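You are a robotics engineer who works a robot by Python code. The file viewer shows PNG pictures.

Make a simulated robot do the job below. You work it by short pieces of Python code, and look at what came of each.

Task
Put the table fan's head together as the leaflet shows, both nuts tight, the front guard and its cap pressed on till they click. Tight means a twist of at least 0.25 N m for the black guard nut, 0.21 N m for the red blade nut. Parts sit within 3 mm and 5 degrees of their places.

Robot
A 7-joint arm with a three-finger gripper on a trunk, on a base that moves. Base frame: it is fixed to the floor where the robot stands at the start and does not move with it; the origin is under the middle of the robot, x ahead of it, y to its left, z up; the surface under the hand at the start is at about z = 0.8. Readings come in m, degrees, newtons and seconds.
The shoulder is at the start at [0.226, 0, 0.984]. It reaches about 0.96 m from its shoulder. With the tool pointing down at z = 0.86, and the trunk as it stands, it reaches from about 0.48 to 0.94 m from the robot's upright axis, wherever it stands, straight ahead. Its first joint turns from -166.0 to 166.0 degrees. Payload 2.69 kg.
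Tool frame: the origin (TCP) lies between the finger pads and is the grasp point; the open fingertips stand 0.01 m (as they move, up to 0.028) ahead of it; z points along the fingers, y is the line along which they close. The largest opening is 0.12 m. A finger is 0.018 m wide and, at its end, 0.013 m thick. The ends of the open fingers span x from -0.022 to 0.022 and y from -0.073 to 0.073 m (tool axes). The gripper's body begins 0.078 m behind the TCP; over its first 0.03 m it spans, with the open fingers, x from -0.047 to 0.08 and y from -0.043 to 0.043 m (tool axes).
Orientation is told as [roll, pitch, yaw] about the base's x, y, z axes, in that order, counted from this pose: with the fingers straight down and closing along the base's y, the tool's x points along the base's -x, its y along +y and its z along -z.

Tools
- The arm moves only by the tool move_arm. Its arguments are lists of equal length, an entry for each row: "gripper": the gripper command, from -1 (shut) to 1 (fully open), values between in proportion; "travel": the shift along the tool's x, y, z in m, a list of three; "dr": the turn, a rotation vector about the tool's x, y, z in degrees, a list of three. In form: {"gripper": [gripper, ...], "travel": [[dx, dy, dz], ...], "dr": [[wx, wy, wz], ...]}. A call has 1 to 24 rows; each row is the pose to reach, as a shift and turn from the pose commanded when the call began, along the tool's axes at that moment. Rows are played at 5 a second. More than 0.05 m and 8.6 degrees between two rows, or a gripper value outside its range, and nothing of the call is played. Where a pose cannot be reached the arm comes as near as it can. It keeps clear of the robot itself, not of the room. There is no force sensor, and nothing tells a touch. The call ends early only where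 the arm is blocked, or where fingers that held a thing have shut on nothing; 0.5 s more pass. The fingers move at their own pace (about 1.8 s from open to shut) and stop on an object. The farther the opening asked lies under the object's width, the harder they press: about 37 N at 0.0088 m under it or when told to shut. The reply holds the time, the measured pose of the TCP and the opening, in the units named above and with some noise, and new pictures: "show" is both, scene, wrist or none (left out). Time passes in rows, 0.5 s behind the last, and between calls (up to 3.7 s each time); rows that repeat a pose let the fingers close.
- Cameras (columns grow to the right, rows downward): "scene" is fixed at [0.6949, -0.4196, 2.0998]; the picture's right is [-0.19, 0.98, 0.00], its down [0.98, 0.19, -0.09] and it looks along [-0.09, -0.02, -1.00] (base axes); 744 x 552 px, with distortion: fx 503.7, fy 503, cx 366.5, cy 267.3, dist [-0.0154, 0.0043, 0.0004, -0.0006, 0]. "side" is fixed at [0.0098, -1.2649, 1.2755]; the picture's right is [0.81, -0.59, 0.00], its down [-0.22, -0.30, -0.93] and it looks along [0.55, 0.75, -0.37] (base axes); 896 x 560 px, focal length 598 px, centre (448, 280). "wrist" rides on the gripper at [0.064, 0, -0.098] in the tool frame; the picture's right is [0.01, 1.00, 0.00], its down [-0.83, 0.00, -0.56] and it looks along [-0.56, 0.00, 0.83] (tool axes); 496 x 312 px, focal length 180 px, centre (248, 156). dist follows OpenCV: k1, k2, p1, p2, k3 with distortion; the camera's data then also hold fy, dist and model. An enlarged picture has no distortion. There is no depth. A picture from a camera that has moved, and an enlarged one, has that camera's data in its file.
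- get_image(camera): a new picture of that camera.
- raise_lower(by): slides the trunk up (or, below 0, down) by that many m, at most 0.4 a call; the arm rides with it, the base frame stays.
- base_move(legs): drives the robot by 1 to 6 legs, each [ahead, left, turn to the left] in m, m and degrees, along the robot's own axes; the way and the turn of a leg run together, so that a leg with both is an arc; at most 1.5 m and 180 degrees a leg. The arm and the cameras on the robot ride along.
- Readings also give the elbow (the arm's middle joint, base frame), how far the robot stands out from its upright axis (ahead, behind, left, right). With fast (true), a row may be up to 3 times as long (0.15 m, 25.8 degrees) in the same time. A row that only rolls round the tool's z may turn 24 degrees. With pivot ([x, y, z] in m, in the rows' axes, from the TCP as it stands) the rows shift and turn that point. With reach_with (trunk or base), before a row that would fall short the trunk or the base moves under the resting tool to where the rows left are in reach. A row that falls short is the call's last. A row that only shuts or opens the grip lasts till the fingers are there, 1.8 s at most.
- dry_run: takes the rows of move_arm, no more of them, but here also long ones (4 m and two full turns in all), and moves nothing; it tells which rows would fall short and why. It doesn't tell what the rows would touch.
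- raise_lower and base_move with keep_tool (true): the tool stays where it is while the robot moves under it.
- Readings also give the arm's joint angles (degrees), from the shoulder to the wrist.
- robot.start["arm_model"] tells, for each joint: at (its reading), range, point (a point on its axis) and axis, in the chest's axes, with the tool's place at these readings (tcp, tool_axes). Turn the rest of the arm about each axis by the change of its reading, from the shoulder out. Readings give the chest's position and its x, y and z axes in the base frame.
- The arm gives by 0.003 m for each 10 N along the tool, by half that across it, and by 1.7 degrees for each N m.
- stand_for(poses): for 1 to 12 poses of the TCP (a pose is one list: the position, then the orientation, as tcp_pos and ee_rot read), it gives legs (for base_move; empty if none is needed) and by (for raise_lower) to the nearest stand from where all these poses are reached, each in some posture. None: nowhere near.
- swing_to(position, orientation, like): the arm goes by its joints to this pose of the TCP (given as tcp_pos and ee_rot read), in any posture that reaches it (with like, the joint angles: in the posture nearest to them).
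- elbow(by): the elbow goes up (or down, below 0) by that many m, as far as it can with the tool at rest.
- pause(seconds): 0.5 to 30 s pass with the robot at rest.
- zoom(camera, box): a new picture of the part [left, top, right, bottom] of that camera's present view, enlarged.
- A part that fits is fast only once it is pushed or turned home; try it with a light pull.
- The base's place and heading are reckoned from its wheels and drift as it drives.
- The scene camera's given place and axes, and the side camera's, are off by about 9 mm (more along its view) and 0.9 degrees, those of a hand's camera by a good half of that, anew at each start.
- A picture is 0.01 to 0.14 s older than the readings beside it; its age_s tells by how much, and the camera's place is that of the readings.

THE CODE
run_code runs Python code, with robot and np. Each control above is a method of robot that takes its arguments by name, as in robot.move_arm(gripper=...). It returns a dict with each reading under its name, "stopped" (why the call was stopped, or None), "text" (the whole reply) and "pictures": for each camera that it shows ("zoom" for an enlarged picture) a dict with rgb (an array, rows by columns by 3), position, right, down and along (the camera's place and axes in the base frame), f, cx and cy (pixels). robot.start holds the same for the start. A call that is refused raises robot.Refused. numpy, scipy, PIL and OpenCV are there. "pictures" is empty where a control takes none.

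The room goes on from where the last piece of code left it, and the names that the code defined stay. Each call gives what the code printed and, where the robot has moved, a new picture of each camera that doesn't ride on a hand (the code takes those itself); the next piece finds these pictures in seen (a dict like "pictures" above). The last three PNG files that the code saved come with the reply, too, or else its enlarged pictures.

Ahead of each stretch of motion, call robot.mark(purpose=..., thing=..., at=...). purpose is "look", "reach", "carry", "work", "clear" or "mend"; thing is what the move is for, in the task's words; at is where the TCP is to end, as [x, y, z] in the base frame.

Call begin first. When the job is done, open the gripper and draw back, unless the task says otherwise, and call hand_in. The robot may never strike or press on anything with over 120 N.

Request:
begin()

```text
The code runs in /workdir/runs/start0.
time_s: 0.0
tcp_pos: [0.5704, 0.069, 1.1072]
ee_rot: [0.0, 0.1, 0.0]
grip_width: 0.12
joint angles: [50.9, 117.2, -51.9, 103.6, -50.7, 115.2, -108.6]
elbow: [0.4436, -0.2247, 1.1703]
trunk travel left (down, up): [-0.561, 0.052]
robot x, y, heading: [0.0009, 0.0034, -0.0]
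stands out: [0.617, 0.306, 0.306, 0.306]
chest position: [0.1259, -0.0002, 0.9848]
chest axes: [[1.0, 0.0, 0.0], [0.0, 1.0, 0.0], [0.0, 0.0, 1.0]]
at 0 s; pictures: scene, side
```

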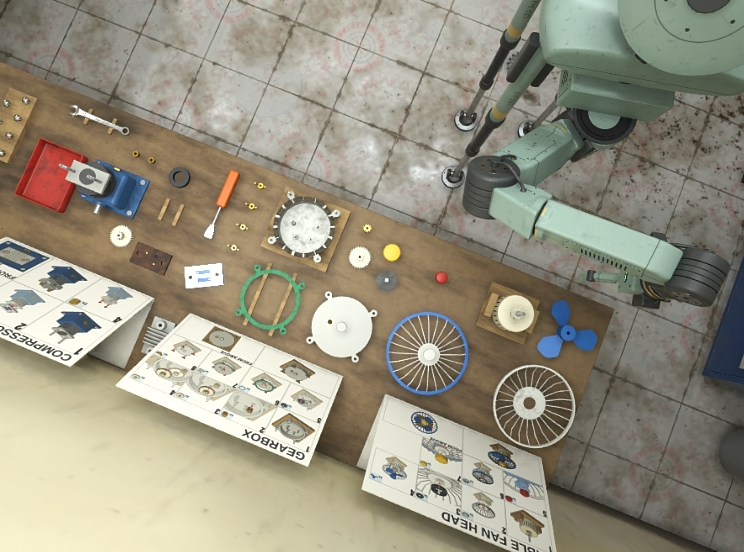

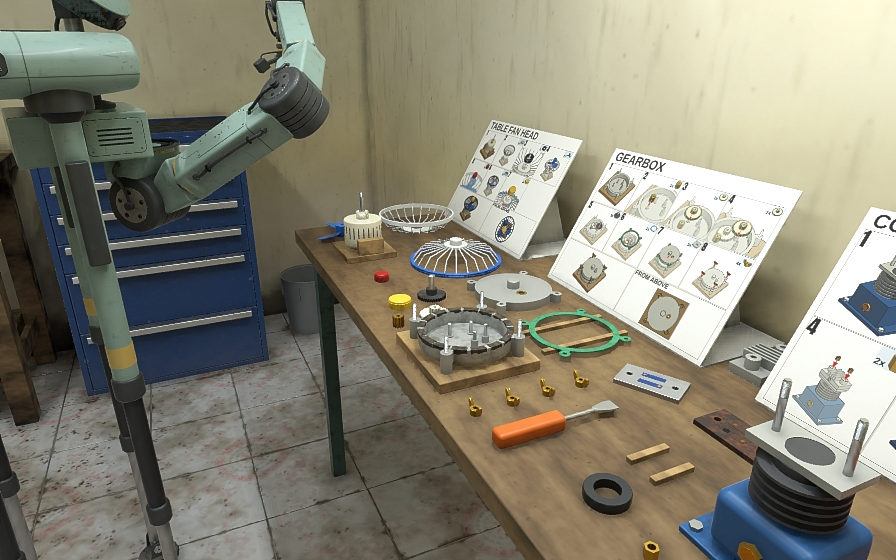

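```python
from PIL import Image
import json
def save(p,name):
    Image.fromarray(p['rgb']).save(name)
print({k:v for k,v in robot.start.items() if k not in('pictures','text')})
for c,p in robot.start['pictures'].items():
    print(c,{k:v for k,v in p.items() if k!='rgb'})
r=robot.zoom(camera='scene',box=[355,385,565,552]); p=r['pictures']['zoom']
print(p['rgb'].shape, {k:v for k,v in p.items() if k!='rgb'})
Image.fromarray(p['rgb']).rotate(180).save('a.png')
r=robot.zoom(camera='side',box=[440,110,600,270]); save(r['pictures']['zoom'],'b.png')
r=robot.zoom(camera='scene',box=[340,210,620,460]); save(r['pictures']['zoom'],'c.png')
```

```text
{'stopped': None, 'time_s': 0.0, 'tcp_pos': [0.5704, 0.069, 1.1072], 'ee_rot': [0.0, 0.1, 0.0], 'grip_width': 0.12, 'joint angles': [50.9, 117.2, -51.9, 103.6, -50.7, 115.2, -108.6], 'elbow': [0.4436, -0.2247, 1.1703], 'trunk travel left (down, up)': [-0.561, 0.052], 'robot x, y, heading': [0.0009, 0.0034, -0.0], 'stands out': [0.617, 0.306, 0.306, 0.306], 'chest position': [0.1259, -0.0002, 0.9848], 'chest axes': [[1.0, 0.0, 0.0], [0.0, 1.0, 0.0], [0.0, 0.0, 1.0]], 'arm_model': {'at': [50.88, 117.22, -51.92, 103.63, -50.68, 115.16, -108.61], 'range': [[-164.0, 164.0], [-66.0, 124.0], [-147.0, 147.0], [2.0, 147.0], [-164.0, 164.0], [-115.0, 115.0], [-172.0, 172.0]], 'point': [[0.1, 0.0, 0.1], [0.1, 0.0, 0.0], [0.1606, -0.0745, 0.0494], [0.3173, -0.2231, 0.184], [0.3733, -0.142, 0.2532], [0.4439, 0.068, 0.3573], [0.4439, 0.068, 0.2873]], 'axis': [[0.0, 0.0, -1.0], [-0.7758, -0.6309, 0.0], [0.5611, -0.6899, 0.4574], [-0.7057, -0.1098, 0.7], [0.2883, 0.8579, 0.4253], [-0.9479, 0.3187, -0.0003], [0.0003, 0.0, -1.0]], 'slides': [False, False, False, False, False, False, False], 'tcp': [0.444, 0.068, 0.1219], 'tool_axes': [[-1.0, -0.0005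, -0.0003], [-0.0005, 1.0, 0.0], [0.0003, 0.0, -1.0]]}}
scene {'position': array([ 0.6949, -0.4196,  2.0998]), 'right': array([-0.1888,  0.982 ,  0.    ]), 'down': array([ 0.9783,  0.1881, -0.0872]), 'along': array([-0.0856, -0.0165, -0.9962]), 'f': 503.7, 'cx': 366.5, 'cy': 267.3, 'fy': 503.0, 'dist': array([-0.0154,  0.0043,  0.0004, -0.0006,  0.    ]), 'model': 'radial', 'age_s': 0.124}
wrist {'position': array([0.5067, 0.0679, 1.2053]), 'right': array([-4.1e-03,  1.0e+00, -6.0e-04]), 'down': array([0.8303, 0.0037, 0.5574]), 'along': array([ 0.5573,  0.0018, -0.8303]), 'f': 179.6, 'cx': 248.0, 'cy': 156.0, 'age_s': 0.015}
side {'position': array([ 0.0098, -1.2649,  1.2755]), 'right': array([ 0.8066, -0.591 ,  0.    ]), 'down': array([-0.221 , -0.3016, -0.9275]), 'along': array([ 0.5482,  0.7481, -0.3739]), 'f': 598.4, 'cx': 448.0, 'cy': 280.0, 'age_s': 0.097}
(552, 744, 3) {'position': array([ 0.6949, -0.4196,  2.0998]), 'right': array([-0.1888,  0.982 ,  0.    ]), 'down': array([ 0.9783,  0.1881, -0.0872]), 'along': array([-0.0856, -0.0165, -0.9962]), 'f': 1644.6, 'cx': 64.3, 'cy': -385.0, 'age_s': 0.124}
at 0 s; pictures: a.png, b.png, c.png
```

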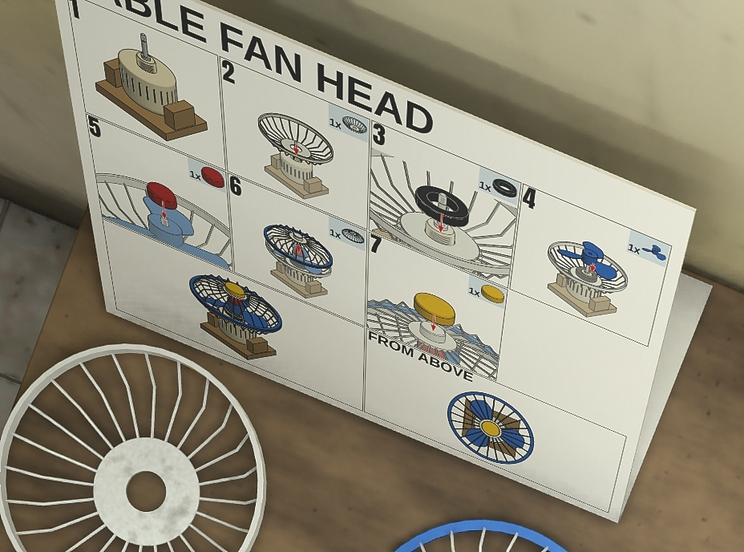

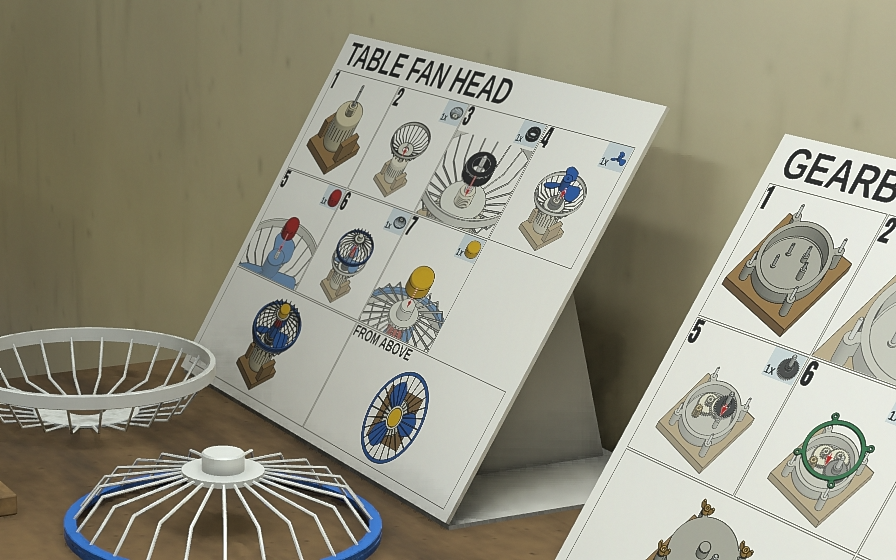

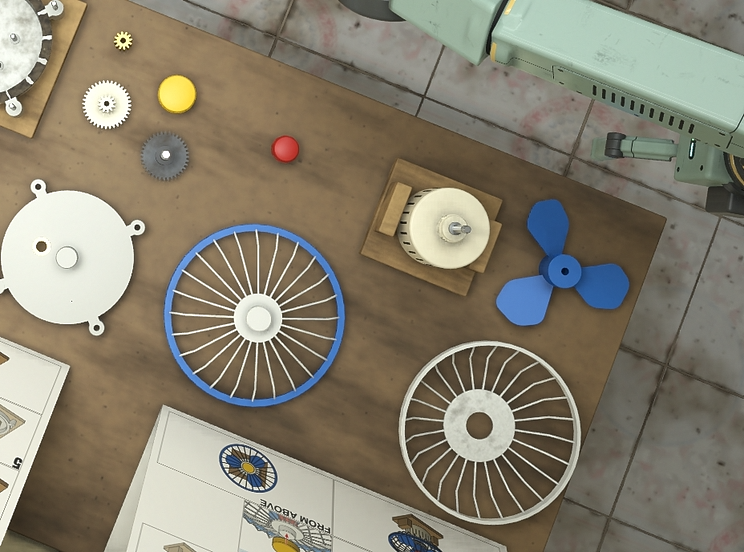

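```python
def z(cam,box,name,rot=0):
    p=robot.zoom(camera=cam,box=box)['pictures']['zoom']
    Image.fromarray(p['rgb']).rotate(rot).save(name); return p
z('scene',[460,470,556,546],'a.png',180)
z('scene',[372,440,472,515],'b.png',180)
z('scene',[400,400,530,490],'c.png',180)
```

```text
at 0 s; pictures: a.png, b.png, c.png
```

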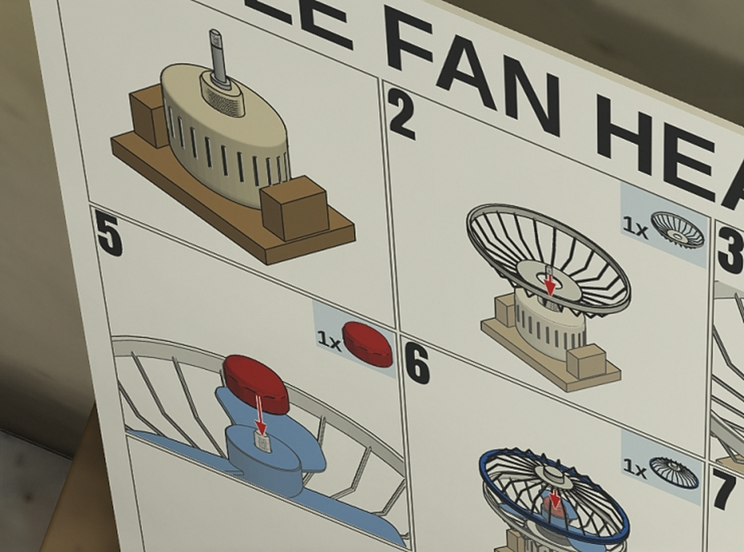

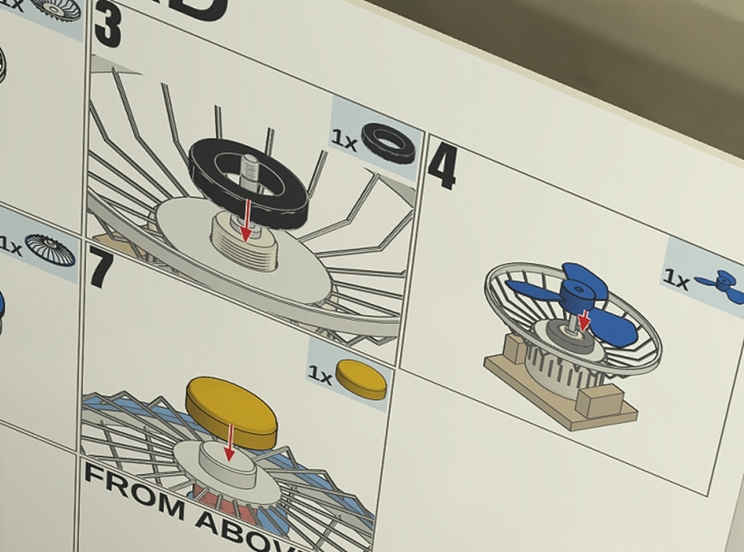

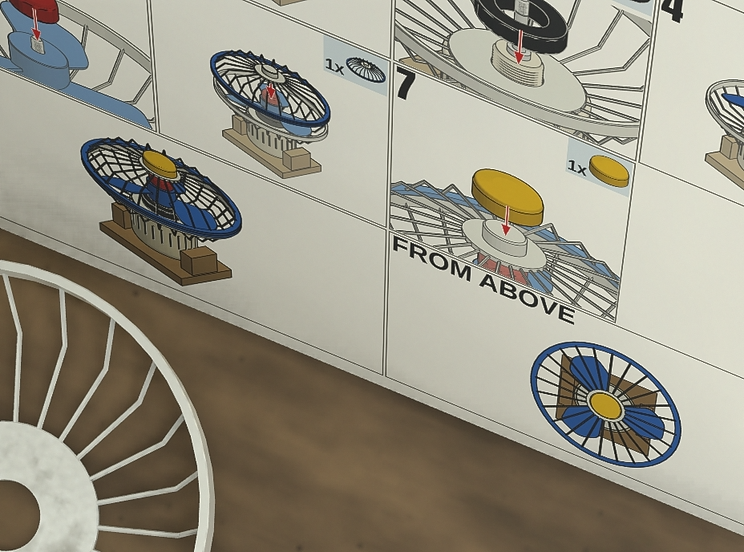

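```python
P={}
P['m_s']=z('scene',[470,280,610,380],'a.png')
P['m_d']=z('side',[310,180,460,275],'b.png')
P['w0']=robot.get_image(camera='wrist')['pictures']['wrist']; save(P['w0'],'c.png')
```

```text
at 0 s; pictures: a.png, b.png, c.png
```

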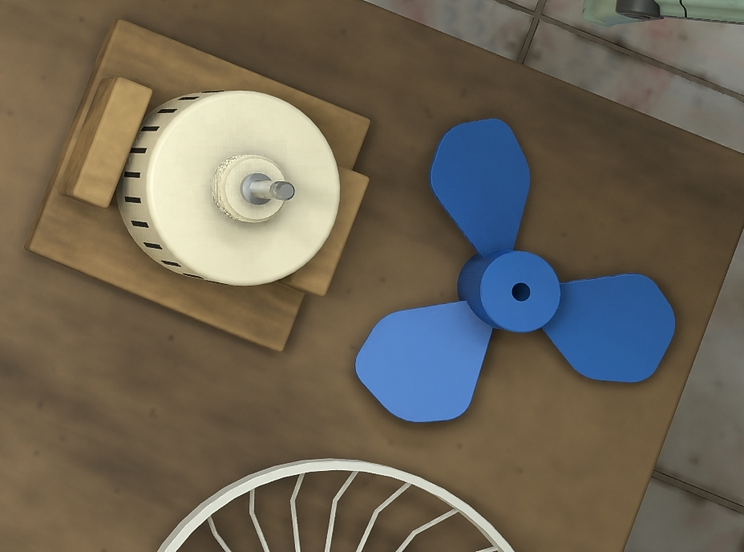

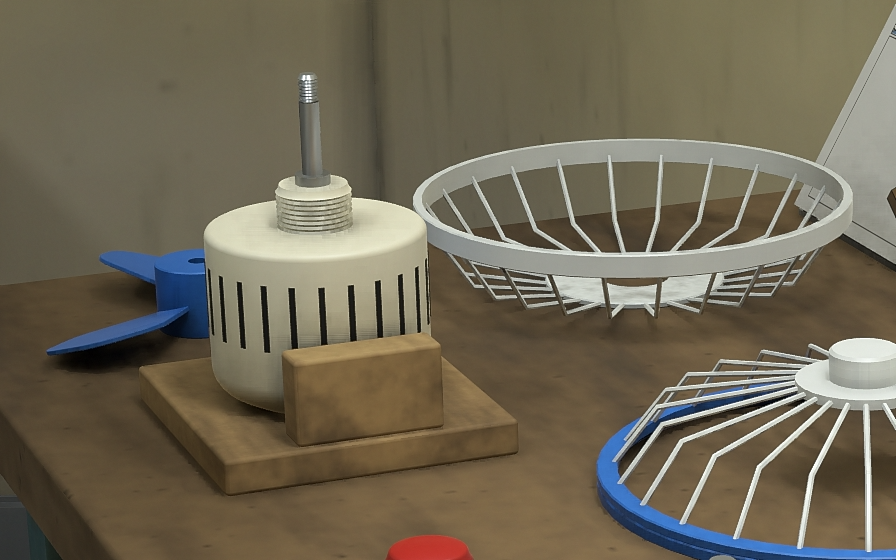

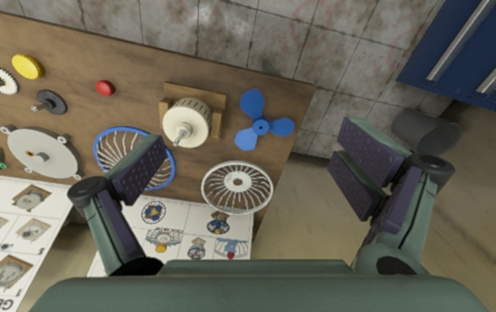

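```python
P['n_d']=z('side',[350,225,510,325],'a.png')
P['k_d']=z('side',[545,455,680,540],'b.png')
P['k_s']=z('scene',[130,130,230,205],'c.png')
```

```text
at 0 s; pictures: a.png, b.png, c.png
```

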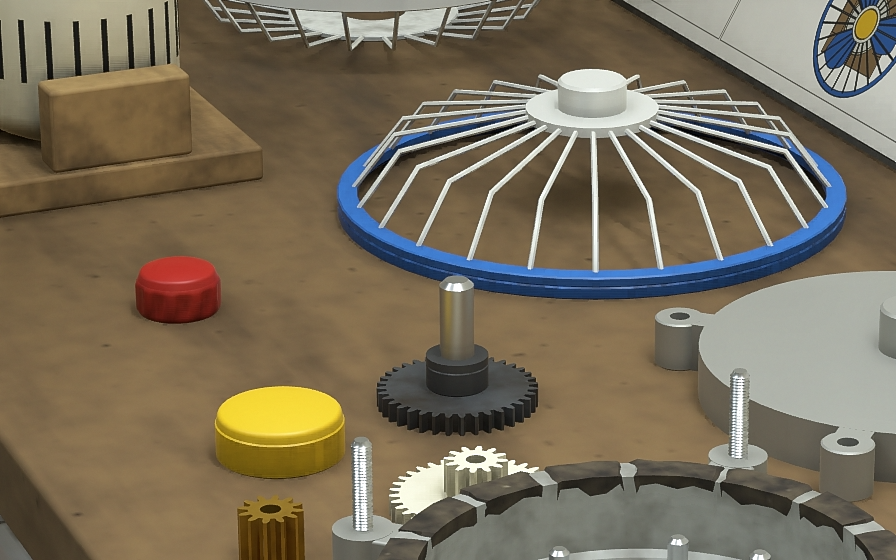

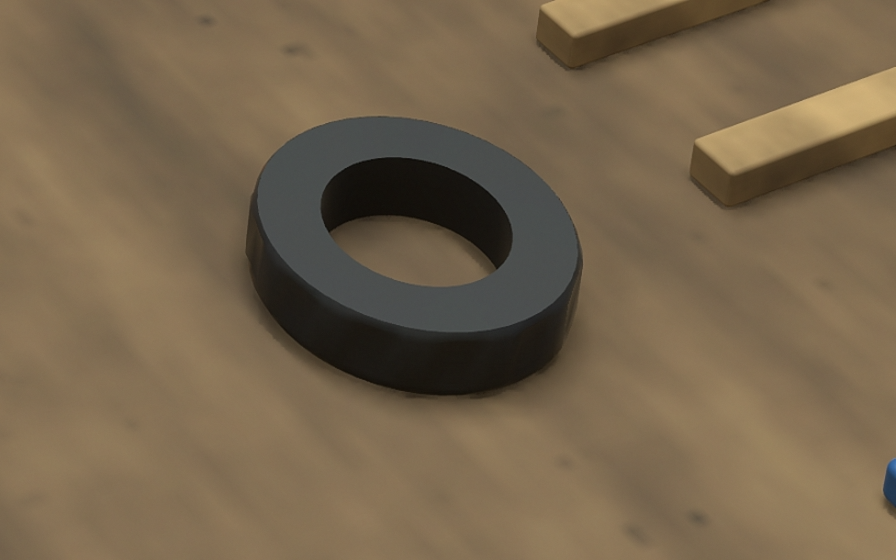

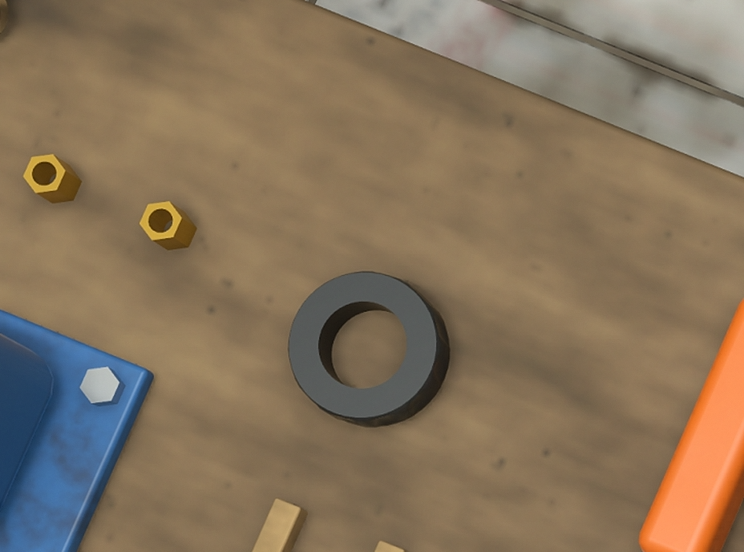

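```python
z('scene',[0,220,180,375],'a.png',180)
P['l_s']=z('scene',[0,60,300,300],'b.png')
P['w1']=z('wrist',[140,70,320,220],'c.png')
```

```text
at 0 s; pictures: a.png, b.png, c.png
```

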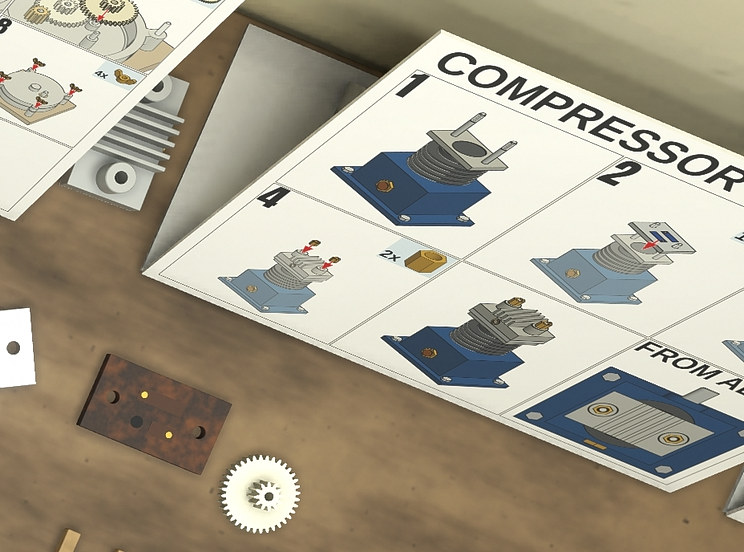

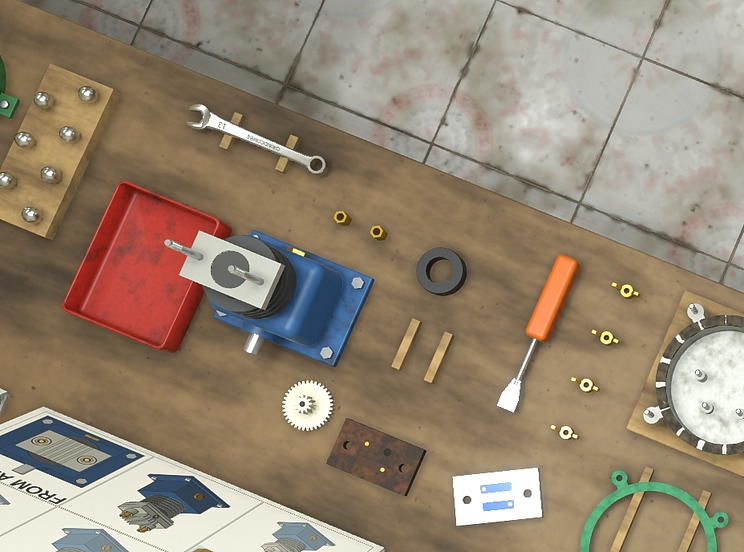

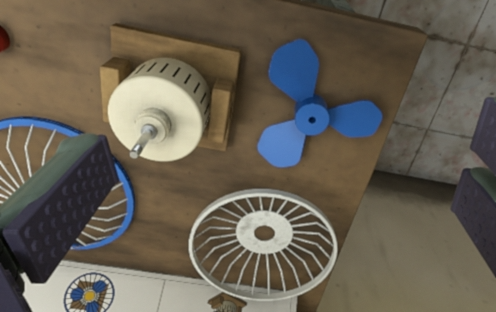

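```python
import cv2
from scipy.spatial.transform import Rotation as Rot
from scipy.optimize import least_squares
np.set_printoptions(precision=4,suppress=True,linewidth=150)
def camR(p):
    M=np.array([p['right'],p['down'],p['along']]).T
    U,S,Vt=np.linalg.svd(M); return U@Vt
def ray(p,u,v):
    d=camR(p)@np.array([(u-p['cx'])/p['f'],(v-p['cy'])/p.get('fy',p['f']),1.0]); return np.array(p['position']),d/np.linalg.norm(d)
def atz(p,u,v,zz):
    o,d=ray(p,u,v); return o+d*(zz-o[2])/d[2]
def proj(p,X):
    q=(np.atleast_2d(X)-p['position'])@camR(p)
    return np.c_[p['cx']+p['f']*q[:,0]/q[:,2],p['cy']+p.get('fy',p['f'])*q[:,1]/q[:,2]]
def tri(obs):
    A=np.zeros((3,3));b=np.zeros(3);rs=[]
    for p,u,v in obs:
        o,d=ray(p,u,v);M=np.eye(3)-np.outer(d,d);A+=M;b+=M@o;rs.append((o,M))
    X=np.linalg.solve(A,b); return X,[round(np.linalg.norm(M@(X-o))*1000,1) for o,M in rs]
for k in P: print(k,{a:b for a,b in P[k].items() if a in('f','cx','cy')})
print('shaft',tri([(P['m_s'],284,190),(P['m_d'],307.5,75),(P['w1'],134,153)]))
print('blade',tri([(P['m_s'],521,291.5),(P['m_d'],198,260),(P['w1'],312,120)]))
print('base corner',tri([(P['m_s'],25,247),(P['m_d'],517,421)]))
print('nut',tri([(P['k_s'],362,345),(P['k_d'],417,221)]))
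print('tablecorner',atz(P['w1'],427,35,0.8))
```

```text
m_s {'f': 2656.1, 'cx': -546.6, 'cy': -56.7}
m_d {'f': 3527.2, 'cx': 819.4, 'cy': 589.5}
w0 {'f': 179.6, 'cx': 248.0, 'cy': 156.0}
n_d {'f': 3350.9, 'cx': 548.8, 'cy': 308.0}
k_d {'f': 3942.2, 'cx': -635.8, 'cy': -1152.9}
k_s {'f': 3674.6, 'cx': 1735.8, 'cy': 1007.0}
l_s {'f': 1146.8, 'cx': 868.1, 'cy': 476.8}
w1 {'f': 373.5, 'cx': 285.4, 'cy': 178.9}
shaft (array([ 0.6444, -0.0588,  0.9482]), [np.float64(13.4), np.float64(1.8), np.float64(12.7)])
blade (array([0.6646, 0.0901, 0.8378]), [np.float64(12.3), np.float64(4.4), np.float64(13.1)])
base corner (array([ 0.6792, -0.147 ,  0.8235]), [np.float64(3.1), np.float64(3.1)])
nut (array([ 0.4468, -0.9578,  0.833 ]), [np.float64(1.5), np.float64(1.5)])
tablecorner [0.5982 0.215  0.8   ]
at 0 s; pictures: none, as the robot has not moved
```

```python
for i in range(4):
    r=robot.get_image(camera='wrist')
    print({k:v for k,v in r.items() if k not in('pictures',)})
    print({k:v for k,v in r['pictures']['wrist'].items() if k!='rgb'})
S=robot.start['pictures']['scene']
for n,(u,v,zz) in dict(rear=(529,403,.81),front=(428,354,.86),red=(441,277,.82),cap=(392,252,.82),nut=(179,177,.82),edge0=(0,62,.81),edge1=(613,309,.81),edge2=(300,183,.81),blade=(568,333,.84),motor=(523,314,.95),leaf0=(385,395,.81),leaf1=(540,455,.81)).items():
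    print(n,atz(S,u,v,zz))
```

```text
{'stopped': None, 'text': 'taken', 'taken': ''}
{'position': array([0.5067, 0.0679, 1.2053]), 'right': array([-0.0041,  1.    , -0.0006]), 'down': array([0.8303, 0.0037, 0.5574]), 'along': array([ 0.5573,  0.0018, -0.8303]), 'f': 179.6, 'cx': 248.0, 'cy': 156.0, 'age_s': 0.015}
{'stopped': None, 'text': 'taken', 'taken': ''}
{'position': array([0.5067, 0.0679, 1.2053]), 'right': array([-0.0041,  1.    , -0.0006]), 'down': array([0.8303, 0.0037, 0.5574]), 'along': array([ 0.5573,  0.0018, -0.8303]), 'f': 179.6, 'cx': 248.0, 'cy': 156.0, 'age_s': 0.015}
{'stopped': None, 'text': 'taken', 'taken': ''}
{'position': array([0.5067, 0.0679, 1.2053]), 'right': array([-0.0041,  1.    , -0.0006]), 'down': array([0.8303, 0.0037, 0.5574]), 'along': array([ 0.5573,  0.0018, -0.8303]), 'f': 179.6, 'cx': 248.0, 'cy': 156.0, 'age_s': 0.015}
{'stopped': None, 'text': 'taken', 'taken': ''}
{'position': array([0.5067, 0.0679, 1.2053]), 'right': array([-0.0041,  1.    , -0.0006]), 'down': array([0.8303, 0.0037, 0.5574]), 'along': array([ 0.5573,  0.0018, -0.8303]), 'f': 179.6, 'cx': 248.0, 'cy': 156.0, 'age_s': 0.015}
rear [0.8434 0.0245 0.81  ]
front [ 0.7684 -0.2531  0.86  ]
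red [ 0.5735 -0.2498  0.82  ]
cap [ 0.534  -0.3842  0.82  ]
nut [ 0.4457 -0.9623  0.82  ]
edge0 [ 0.2283 -1.5042  0.81  ]
edge1 [0.5703 0.197  0.81  ]
edge2 [ 0.3997 -0.653   0.81  ]
blade [0.6532 0.0817 0.84  ]
motor [ 0.6337 -0.0692  0.95  ]
leaf0 [ 0.8922 -0.3343  0.81  ]
leaf1 [0.9637 0.0718 0.81  ]
at 0 s; pictures: none, as the robot has not moved
```

```python
P['mot_w']=z('wrist',[150,78,240,152],'a.png')
P['rear_w']=z('wrist',[190,155,285,218],'b.png')
P['rear_s']=z('scene',[467,358,591,450],'c.png')
for n in 'ab':
    im=Image.open(n+'.png'); im.resize((im.width*2,im.height*2),Image.LANCZOS).save(n+'.png')
poses=[[0.85,0.03,0.87,0,0,0],[0.77,-0.25,0.87,0,0,0],[0.575,-0.25,0.84,0,0,0],[0.535,-0.385,0.84,0,0,0],[0.447,-0.96,0.84,0,0,0],[0.447,-0.96,0.95,0,0,0],[0.66,0.085,0.85,0,0,0],[0.64,-0.065,0.92,0,0,0],[0.64,-0.065,1.08,0,0,0]]
print(robot.stand_for(poses=poses))
```

```text
{'stopped': None, 'text': 'legs: None\nby: None', 'legs': None, 'by': None, 'pictures': {}}
at 0 s; pictures: scene, side, c.png, a.png, b.png
```

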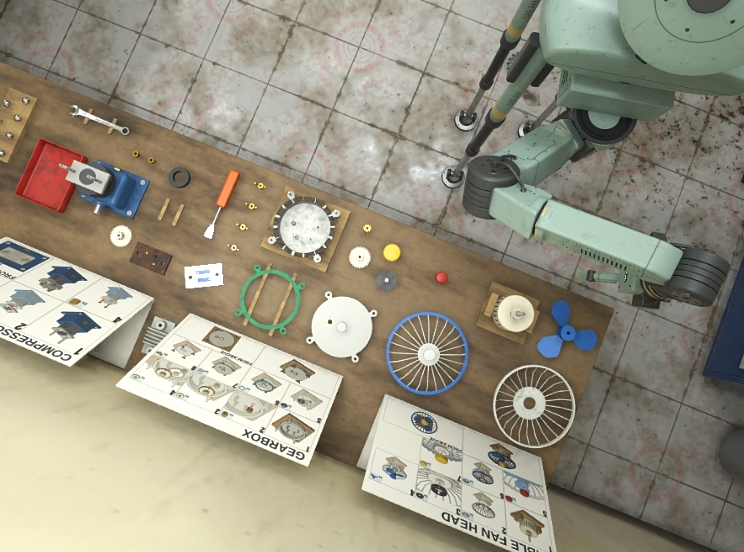

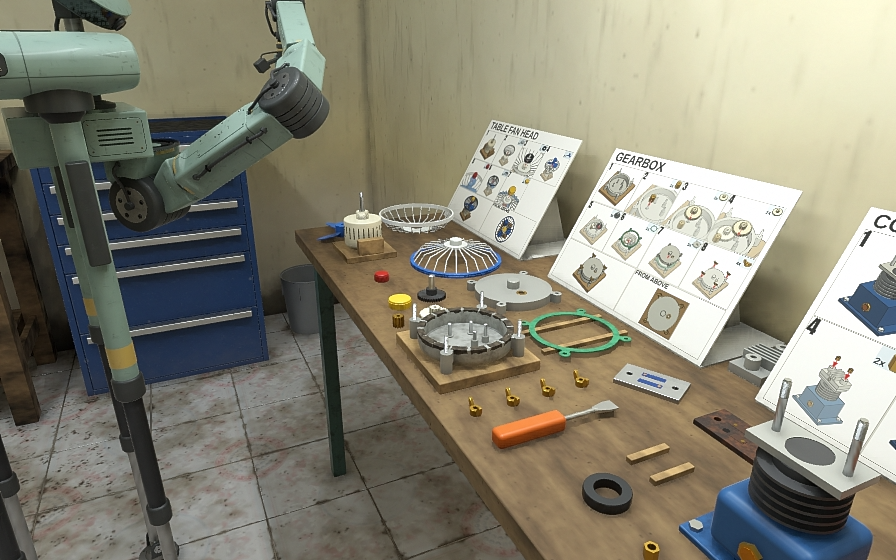

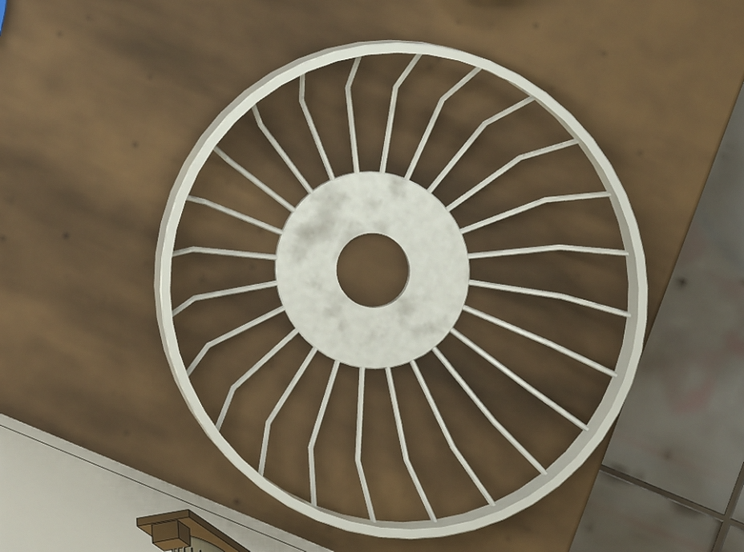

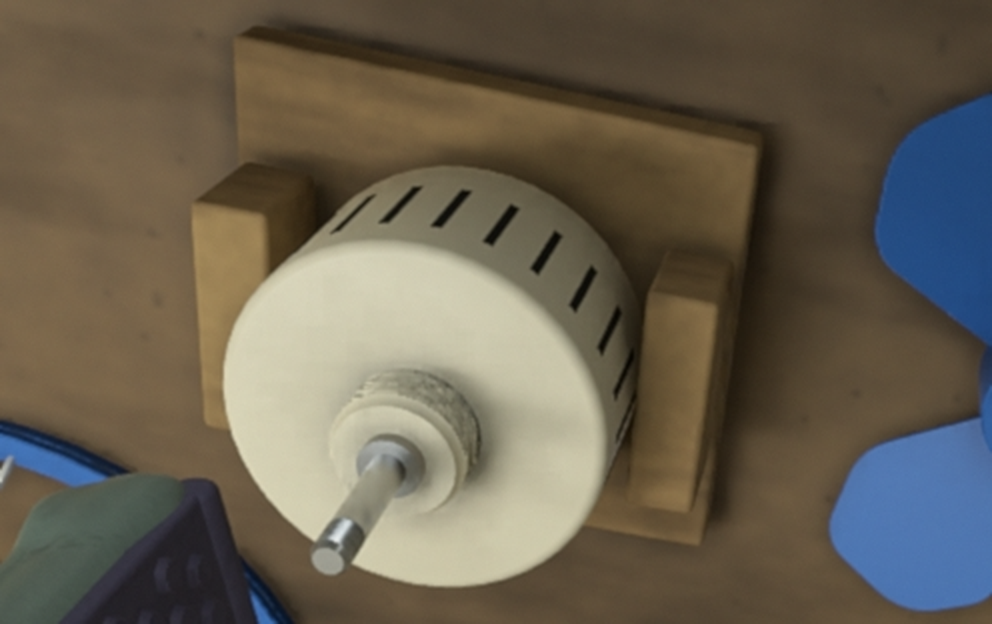

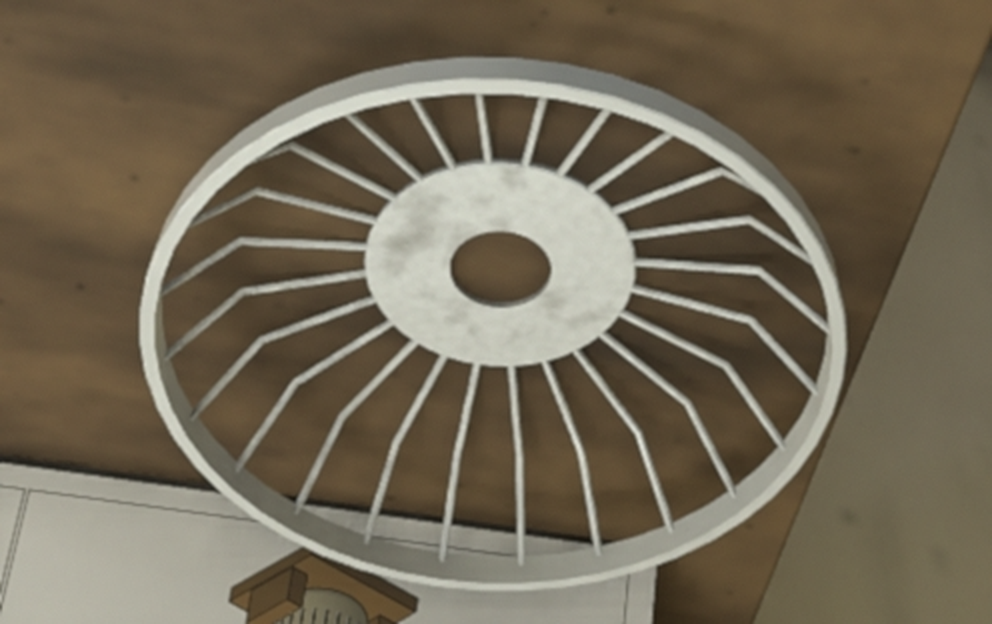

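```python
P['n_s']=z('scene',[340,215,464,307],'a.png')
P['f_s']=z('scene',[366,307,490,399],'b.png')
P['n_w']=z('wrist',[0,45,130,127],'c.png')
im=Image.open('c.png'); im.resize((im.width*2,im.height*2),Image.LANCZOS).save('c.png')
```

```text
at 0 s; pictures: a.png, b.png, c.png
```

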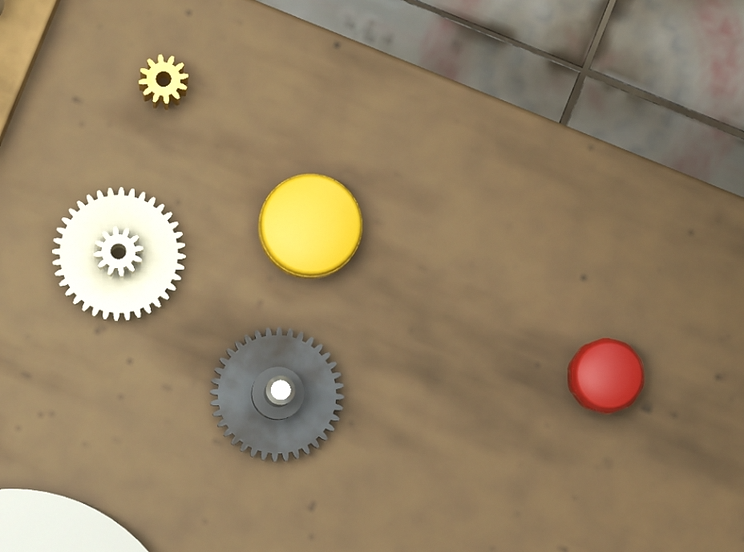

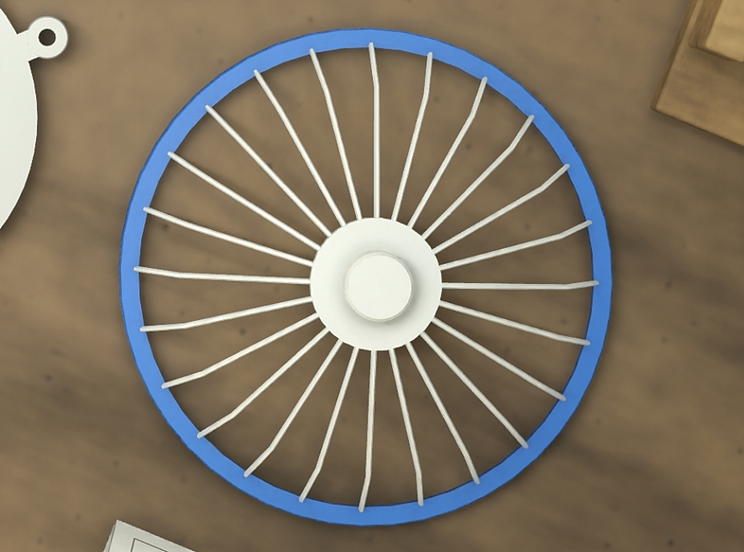

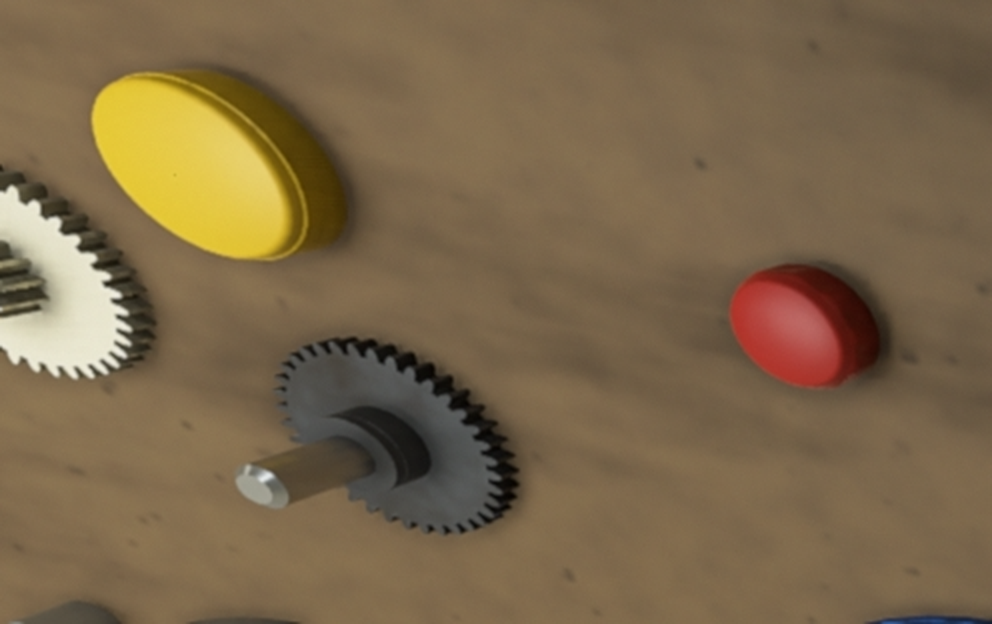

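```python
def tag(p):
    pos=np.array(p['position'])
    if np.linalg.norm(pos-[0.6949,-0.4196,2.0998])<1e-3: return 'scene'
    if np.linalg.norm(pos-[0.0098,-1.2649,1.2755])<1e-3: return 'side'
    return 'wrist'
CAL={'scene':np.zeros(6),'side':np.zeros(6),'wrist':np.zeros(6)}
def cpose(p,cal=None):
    cal=CAL if cal is None else cal
    if '_R' not in p: p['_R']=camR(p); p['_t']=tag(p)
    c=cal[p['_t']]; R=p['_R']
    o=np.array(p['position'])+R@c[:3]; R2=R@cv2.Rodrigues(c[3:6])[0]
    return o,R2
def cproj(p,X,cal=None):
    o,R=cpose(p,cal); q=(np.atleast_2d(X)-o)@R
    return np.c_[p['cx']+p['f']*q[:,0]/q[:,2],p['cy']+p['f']*q[:,1]/q[:,2]]
def cray(p,uv,cal=None):
    o,R=cpose(p,cal); uv=np.atleast_2d(uv)
    d=np.c_[(uv[:,0]-p['cx'])/p['f'],(uv[:,1]-p['cy'])/p['f'],np.ones(len(uv))]@R.T
    return o,d/np.linalg.norm(d,axis=1)[:,None]
def catz(p,uv,zz,cal=None):
    o,d=cray(p,uv,cal); return o+d*((zz-o[2])/d[:,2])[:,None]
def ctri(obs):
    A=np.zeros((3,3));b=np.zeros(3);rs=[]
    for k,u,v in obs:
        o,d=cray(P[k],[u,v]);d=d[0];M=np.eye(3)-np.outer(d,d);A+=M;b+=M@o;rs.append((o,M))
    X=np.linalg.solve(A,b); return X,[round(float(np.linalg.norm(M@(X-o))*1000),1) for o,M in rs]
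PTS={
'A':[('m_s',119,19),('m_d',226,463),('mot_w',117.5,19)],
'B':[('m_s',371,120),('m_d',139,368),('mot_w',380,72.5)],
'C':[('m_s',282,351),('mot_w',350,272.5)],
'D':[('m_s',28,247),('m_d',518,421)],
'tip':[('m_s',285,190),('m_d',307.5,74.5),('mot_w',164,279.5)],
'b1':[('m_s',115,77),('m_d',294,365),('mot_w',96,101.5)],
'b2':[('m_s',152,89),('m_d',282,351),('mot_w',133,106.5)],
'b3':[('m_s',72,195),('m_d',441,346),('mot_w',102.5,212.5)],
'blade':[('m_s',521,291.5),('m_d',198,260),('w1',312,120)],
'rhole':[('rear_s',373.5,270.5),('rear_w',250.5,134.3)],
'nut':[('k_s',362,345),('k_d',417,220)],
'gtip':[('n_s',281,390),('n_d',456.5,280),('n_w',128.5,244.5)],
'pin':[('n_s',163,79),('n_d',270,509)],
'wg':[('n_s',118,251),('n_d',476,459)],
'ear':[('f_s',47,37),('n_d',679,316)],
'knob':[('f_s',380,287),('n_d',593,80)],
'red':[('n_s',607,375),('n_d',177,270),('n_w',393,166)],
'cap':[('n_s',310,224),('n_d',279,409),('n_w',94,83)],
't1':[('n_s',584,277),('n_w',350,81.5),('n_d',106,345)],
't2':[('n_s',646,408),('n_w',454.5,178.5)],
't3':[('n_s',421,506),('n_w',284.5,287)],
't4':[('n_s',591,147),('n_w',406.5,23)],
't5':[('rear_s',66,236),('rear_w',40,143.5)],
't6':[('rear_s',612,88),('rear_w',427,75)],
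't7':[('k_s',509,121),('k_d',206,20)],
}
names=list(PTS)
X0=np.array([ctri(PTS[n])[0] for n in names])
def unpack(x): return {'scene':x[:6],'side':x[6:12],'wrist':x[12:18]},x[18],x[19:].reshape(-1,3)
def res(x):
    cal,zt,X=unpack(x); r=[]
    for n,Xi in zip(names,X):
        for k,u,v in PTS[n]: r+=list((cproj(P[k],Xi,cal)[0]-[u,v])/1.2)
        if n[0]=='t' and n!='tip': r.append((Xi[2]-zt)/0.0002)
    g=lambda n:X[names.index(n)]
    r+=[(g(a)[2]-g('A')[2])/0.0003 for a in 'BCD']
    for c,s in(('scene',1),('side',1),('wrist',.55)):
        r+=list(cal[c][:3]/(np.array([.005,.005,.009])*s))+list(cal[c][3:]/(np.radians(.55)*s))
    return np.array(r)
s=least_squares(res,np.r_[np.zeros(18),0.8,X0.ravel()],loss='soft_l1',f_scale=2,x_scale=0.01)
CAL,ZT,X=unpack(s.x)
for c in CAL: print(c,CAL[c][:3]*1000,np.degrees(CAL[c][3:]))
print('table',ZT,s.cost)
for n in names: print(n,*ctri(PTS[n]))
```

```text
scene [-1.5385  1.4193  8.2526] [-0.8889  1.145  -0.1517]
side [-1.78   18.6801  6.491 ] [ 1.2689 -0.2984  0.6147]
wrist [  0.4462   2.305  -18.5002] [0.6547 1.4862 0.2578]
table 0.8105965751929987 986.9133836579706
A [ 0.5764 -0.0936  0.8267] [0.2, 0.2, 0.2]
B [0.601  0.0328 0.8293] [0.3, 0.5, 0.7]
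C [0.7168 0.0093 0.828 ] [0.5, 0.5]
D [ 0.692  -0.1176  0.8264] [0.4, 0.4]
tip [ 0.6473 -0.0448  0.9589] [0.3, 0.2, 0.3]
b1 [ 0.6062 -0.0987  0.8611] [0.8, 0.8, 0.4]
b2 [ 0.6089 -0.0817  0.8621] [0.1, 0.5, 0.5]
b3 [ 0.6639 -0.1097  0.8606] [0.4, 0.1, 0.4]
blade [0.6679 0.1089 0.8474] [0.6, 0.6, 1.0]
rhole [0.8591 0.0539 0.8145] [0.8, 0.8]
nut [ 0.4627 -0.933   0.8056] [0.5, 0.5]
gtip [ 0.6252 -0.3582  0.8529] [0.1, 0.3, 0.4]
pin [ 0.5031 -0.4303  0.8244] [0.3, 0.3]
wg [ 0.5787 -0.4352  0.8233] [0.1, 0.1]
ear [ 0.7115 -0.3735  0.8237] [0.0, 0.0]
knob [ 0.7849 -0.2236  0.8635] [0.4, 0.4]
red [ 0.5904 -0.2226  0.8251] [0.6, 0.3, 0.3]
cap [ 0.5513 -0.3578  0.8227] [0.5, 0.3, 0.4]
t1 [ 0.5503 -0.2379  0.8096] [0.3, 0.4, 0.3]
t2 [ 0.6003 -0.2016  0.8103] [0.1, 0.1]
t3 [ 0.6564 -0.2938  0.8461] [4.6, 4.6]
t4 [ 0.5068 -0.2335  0.7643] [19.8, 19.8]
t5 [ 0.8699 -0.0752  0.8097] [0.6, 0.6]
t6 [0.7662 0.1329 0.8663] [12.7, 12.7]
t7 [ 0.4033 -0.9011  0.8544] [25.5, 25.5]
at 0 s; pictures: none, as the robot has not moved
```

```python
for n in('t3','t4','t6','t7'): PTS.pop(n)
names=list(PTS)
CAL={'scene':np.zeros(6),'side':np.zeros(6),'wrist':np.zeros(6)}
X0=np.array([ctri(PTS[n])[0] for n in names])
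s=least_squares(res,np.r_[np.zeros(18),0.8,X0.ravel()],loss='soft_l1',f_scale=2,x_scale=0.01)
CAL,ZT,X=unpack(s.x)
for c in CAL: print(c,CAL[c][:3]*1000,np.degrees(CAL[c][3:]))
print('table',ZT,s.cost,s.nfev)
for n,Xi in zip(names,X): print(n,Xi,[ (k,np.round(cproj(P[k],Xi)[0]-[u,v],1).tolist()) for k,u,v in PTS[n]])
```

```text
scene [5.5057 5.5507 2.6103] [-0.8141  0.0979  0.516 ]
side [ 0.8725  3.0993 -3.4828] [0.1132 0.2601 0.1962]
wrist [-1.0561 -0.2154 -5.3084] [0.0451 0.1507 0.0671]
table 0.8007852263202964 11.312884562077503 24
A [ 0.5849 -0.106   0.8145] [('m_s', [-0.3, 0.3]), ('m_d', [0.1, 0.0]), ('mot_w', [0.3, -0.6])]
B [0.6109 0.0213 0.8144] [('m_s', [-0.4, -0.1]), ('m_d', [-0.7, -0.5]), ('mot_w', [-0.1, 0.7])]
C [ 0.7277 -0.0036  0.8145] [('m_s', [-0.4, 0.1]), ('mot_w', [0.5, -0.3])]
D [ 0.7009 -0.1313  0.8145] [('m_s', [-0.4, 0.4]), ('m_d', [-0.5, 0.0])]
tip [ 0.6565 -0.0551  0.9464] [('m_s', [0.0, 0.3]), ('m_d', [-0.3, 0.1]), ('mot_w', [-0.2, 0.1])]
b1 [ 0.6147 -0.1108  0.8494] [('m_s', [2.0, -0.3]), ('m_d', [1.7, 0.2]), ('mot_w', [-0.6, -0.8])]
b2 [ 0.6177 -0.0938  0.8499] [('m_s', [0.1, 0.4]), ('m_d', [-0.9, 0.5]), ('mot_w', [-0.6, 0.8])]
b3 [ 0.6728 -0.1227  0.8491] [('m_s', [-0.2, -0.7]), ('m_d', [0.7, -0.4]), ('mot_w', [0.7, -0.4])]
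blade [0.6793 0.0984 0.8304] [('m_s', [-0.3, 0.0]), ('m_d', [-0.1, -0.1]), ('w1', [0.5, 0.1])]
rhole [0.8714 0.0394 0.8027] [('rear_s', [-0.1, -0.1]), ('rear_w', [0.2, 0.2])]
nut [ 0.4628 -0.9501  0.8148] [('k_s', [-0.2, 0.1]), ('k_d', [-0.1, 0.0])]
gtip [ 0.6311 -0.373   0.8474] [('n_s', [-0.2, 0.2]), ('n_d', [0.2, -0.4]), ('n_w', [0.2, -0.9])]
pin [ 0.5079 -0.4452  0.821 ] [('n_s', [-0.1, 0.1]), ('n_d', [-0.1, -0.0])]
wg [ 0.5838 -0.4508  0.8198] [('n_s', [-0.1, 0.1]), ('n_d', [-0.1, -0.0])]
ear [ 0.7179 -0.3898  0.8181] [('f_s', [0.4, -0.4]), ('n_d', [0.5, 0.0])]
knob [ 0.7933 -0.2383  0.8542] [('f_s', [-0.1, 0.1]), ('n_d', [-0.1, -0.0])]
red [ 0.5977 -0.2365  0.8162] [('n_s', [0.7, -0.7]), ('n_d', [0.6, 0.3]), ('n_w', [-0.2, 0.4])]
cap [ 0.5571 -0.3723  0.817 ] [('n_s', [0.2, -0.6]), ('n_d', [-0.2, 0.3]), ('n_w', [-0.2, 1.2])]
t1 [ 0.5572 -0.2517  0.8008] [('n_s', [-0.5, 0.6]), ('n_w', [0.2, -0.4]), ('n_d', [-0.3, -0.1])]
t2 [ 0.6079 -0.2157  0.8008] [('n_s', [0.0, 0.2]), ('n_w', [-0.1, -0.2])]
t5 [ 0.8809 -0.0911  0.8008] [('rear_s', [0.1, 0.0]), ('rear_w', [-0.2, 0.0])]
at 0 s; pictures: none, as the robot has not moved
```

```python
from scipy.ndimage import map_coordinates, gaussian_filter
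def basis(n):
    n=np.array(n,float); n/=np.linalg.norm(n); a=np.cross([0,1,0],n); a/=np.linalg.norm(a); return a,np.cross(n,a)
def circ(C,r,th,n=(0,0,1)):
    a,b=basis(n); return np.array(C)+r*(np.outer(np.cos(th),a)+np.outer(np.sin(th),b))
def edges(p,C,r,pol=0,w=4,n=(0,0,1),N=120,thr=4,arc=None):
    # pol +1: brighter outside, -1: brighter inside, 0: colour gradient
    if '_g' not in p: p['_g']=gaussian_filter(p['rgb'].astype(float),(0.7,0.7,0))
    th=np.linspace(0,2*np.pi,N,endpoint=False) if arc is None else np.radians(np.linspace(arc[0],arc[1],N))
    q=cproj(p,circ(C,r,th,n)); t=cproj(p,circ(C,r,th+1e-3,n))-q; t/=np.linalg.norm(t,axis=1)[:,None]
    nn=np.c_[t[:,1],-t[:,0]]; out=cproj(p,circ(C,r*1.01,th,n))-q; nn*=np.sign((nn*out).sum(1))[:,None]
    ss=np.arange(-w-.5,w+.51,.25); E=[]; H,W=p['rgb'].shape[:2]
    for qi,ni in zip(q,nn):
        L=qi+np.outer(ss,ni)
        if L.min()<1 or L[:,0].max()>W-2 or L[:,1].max()>H-2: continue
        v=np.array([map_coordinates(p['_g'][:,:,c],[L[:,1]-.5,L[:,0]-.5],order=1) for c in range(3)])
        g=(v[:,4:]-v[:,:-4]); sc=np.sqrt((g**2).mean(0)) if pol==0 else pol*g.mean(0)
        i=sc.argmax()
        if sc[i]<thr or i<2 or i>len(sc)-3: continue
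        ww=np.clip(sc[max(i-4,0):i+5]-0.6*sc[i],0,None); s0=(ss[2:-2][max(i-4,0):i+5]*ww).sum()/ww.sum()
        E.append(qi+s0*ni)
    return np.array(E).reshape(-1,2)
def cres(p,E,C,r,n=(0,0,1),cal=None):
    if len(E)==0: return np.zeros(0)
    o,R=cpose(p,cal); a,b=basis(n)
    K=np.array([[p['f'],0,p['cx']],[0,p['f'],p['cy']],[0,0,1]])
    Hm=K@R.T@np.c_[a*r,b*r,np.array(C)-o]; Hi=np.linalg.inv(Hm)
    Q=Hi.T@np.diag([1,1,-1.])@Hi; x=np.c_[E,np.ones(len(E))]; Qx=x@Q
    return (Qx*x).sum(1)/(2*np.linalg.norm(Qx[:,:2],axis=1))
def fitc(views,C,r,ws=(6,3,2),fix=(),show=True):
    x=np.r_[C,r].astype(float); free=[i for i in range(4) if i not in fix]
    for w in ws:
        Es=[(P[v[0]],edges(P[v[0]],x[:3],x[3],v[1],w,arc=v[2] if len(v)>2 else None)) for v in views]
        def f(y):
            xx=x.copy(); xx[free]=y; return np.concatenate([cres(p,E,xx[:3],xx[3]) for p,E in Es])
        s=least_squares(f,x[free],loss='cauchy',f_scale=.5,x_scale=1e-3); x[free]=s.x
    if show: print(x,[(len(E),round(float(np.median(abs(cres(p,E,x[:3],x[3])))),2)) for p,E in Es if len(E)])
    return x
def over(k,circs,name,sc=None,pts=(),crop=None):
    p=P[k] if isinstance(k,str) else k
    sc=sc or (2 if p['rgb'].shape[1]<600 else 1)
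    im=cv2.resize(p['rgb'],None,fx=sc,fy=sc,interpolation=cv2.INTER_CUBIC)
    for c in circs:
        q=cproj(p,circ(c[:3],c[3],np.linspace(0,2*np.pi,72,endpoint=False),c[4:7] if len(c)>4 else (0,0,1)))*sc-.5
        for u,v in q:
            if abs(u)<1e4 and abs(v)<1e4: cv2.circle(im,(int(round(u*16)),int(round(v*16))),14,(255,0,255),-1,cv2.LINE_AA,4)
    for X in pts:
        u,v=cproj(p,X)[0]*sc-.5; cv2.drawMarker(im,(int(round(u)),int(round(v))),(0,255,0),cv2.MARKER_CROSS,9,1)
    if crop: im=im[int(crop[1]*sc):int(crop[3]*sc),int(crop[0]*sc):int(crop[2]*sc)]
    Image.fromarray(im).save(name)
G={}
G['rhole']=fitc([('rear_s',1),('rear_w',1)],[.8714,.0394,.8027],.016)
G['rplate']=fitc([('rear_s',-1),('rear_w',-1)],[.8714,.0394,.8027],.042)
G['rrim_i']=fitc([('rear_s',1),('rear_w',1),('m_d',1)],[.8714,.0394,.848],.096,fix=(0,1))
G['rrim_o']=fitc([('rear_s',-1),('rear_w',-1),('m_d',-1)],[.8714,.0394,.848],.101,fix=(0,1))
cs=[G[k] for k in G]
over('rear_s',cs,'a.png');over('rear_w',cs,'b.png');over('m_d',cs,'c.png')
```

```text
[0.8713 0.039  0.8032 0.0155] [(120, 0.2), (120, 0.24)]
[0.8712 0.0389 0.8027 0.0413] [(108, 0.12), (119, 0.24)]
[0.8714 0.0394 0.8423 0.0965] [(120, 0.22), (117, 0.69), (85, 0.56)]
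[0.8714 0.0394 0.8415 0.1006] [(115, 0.23), (113, 1.0), (114, 0.43)]
at 0 s; pictures: a.png, b.png, c.png
```

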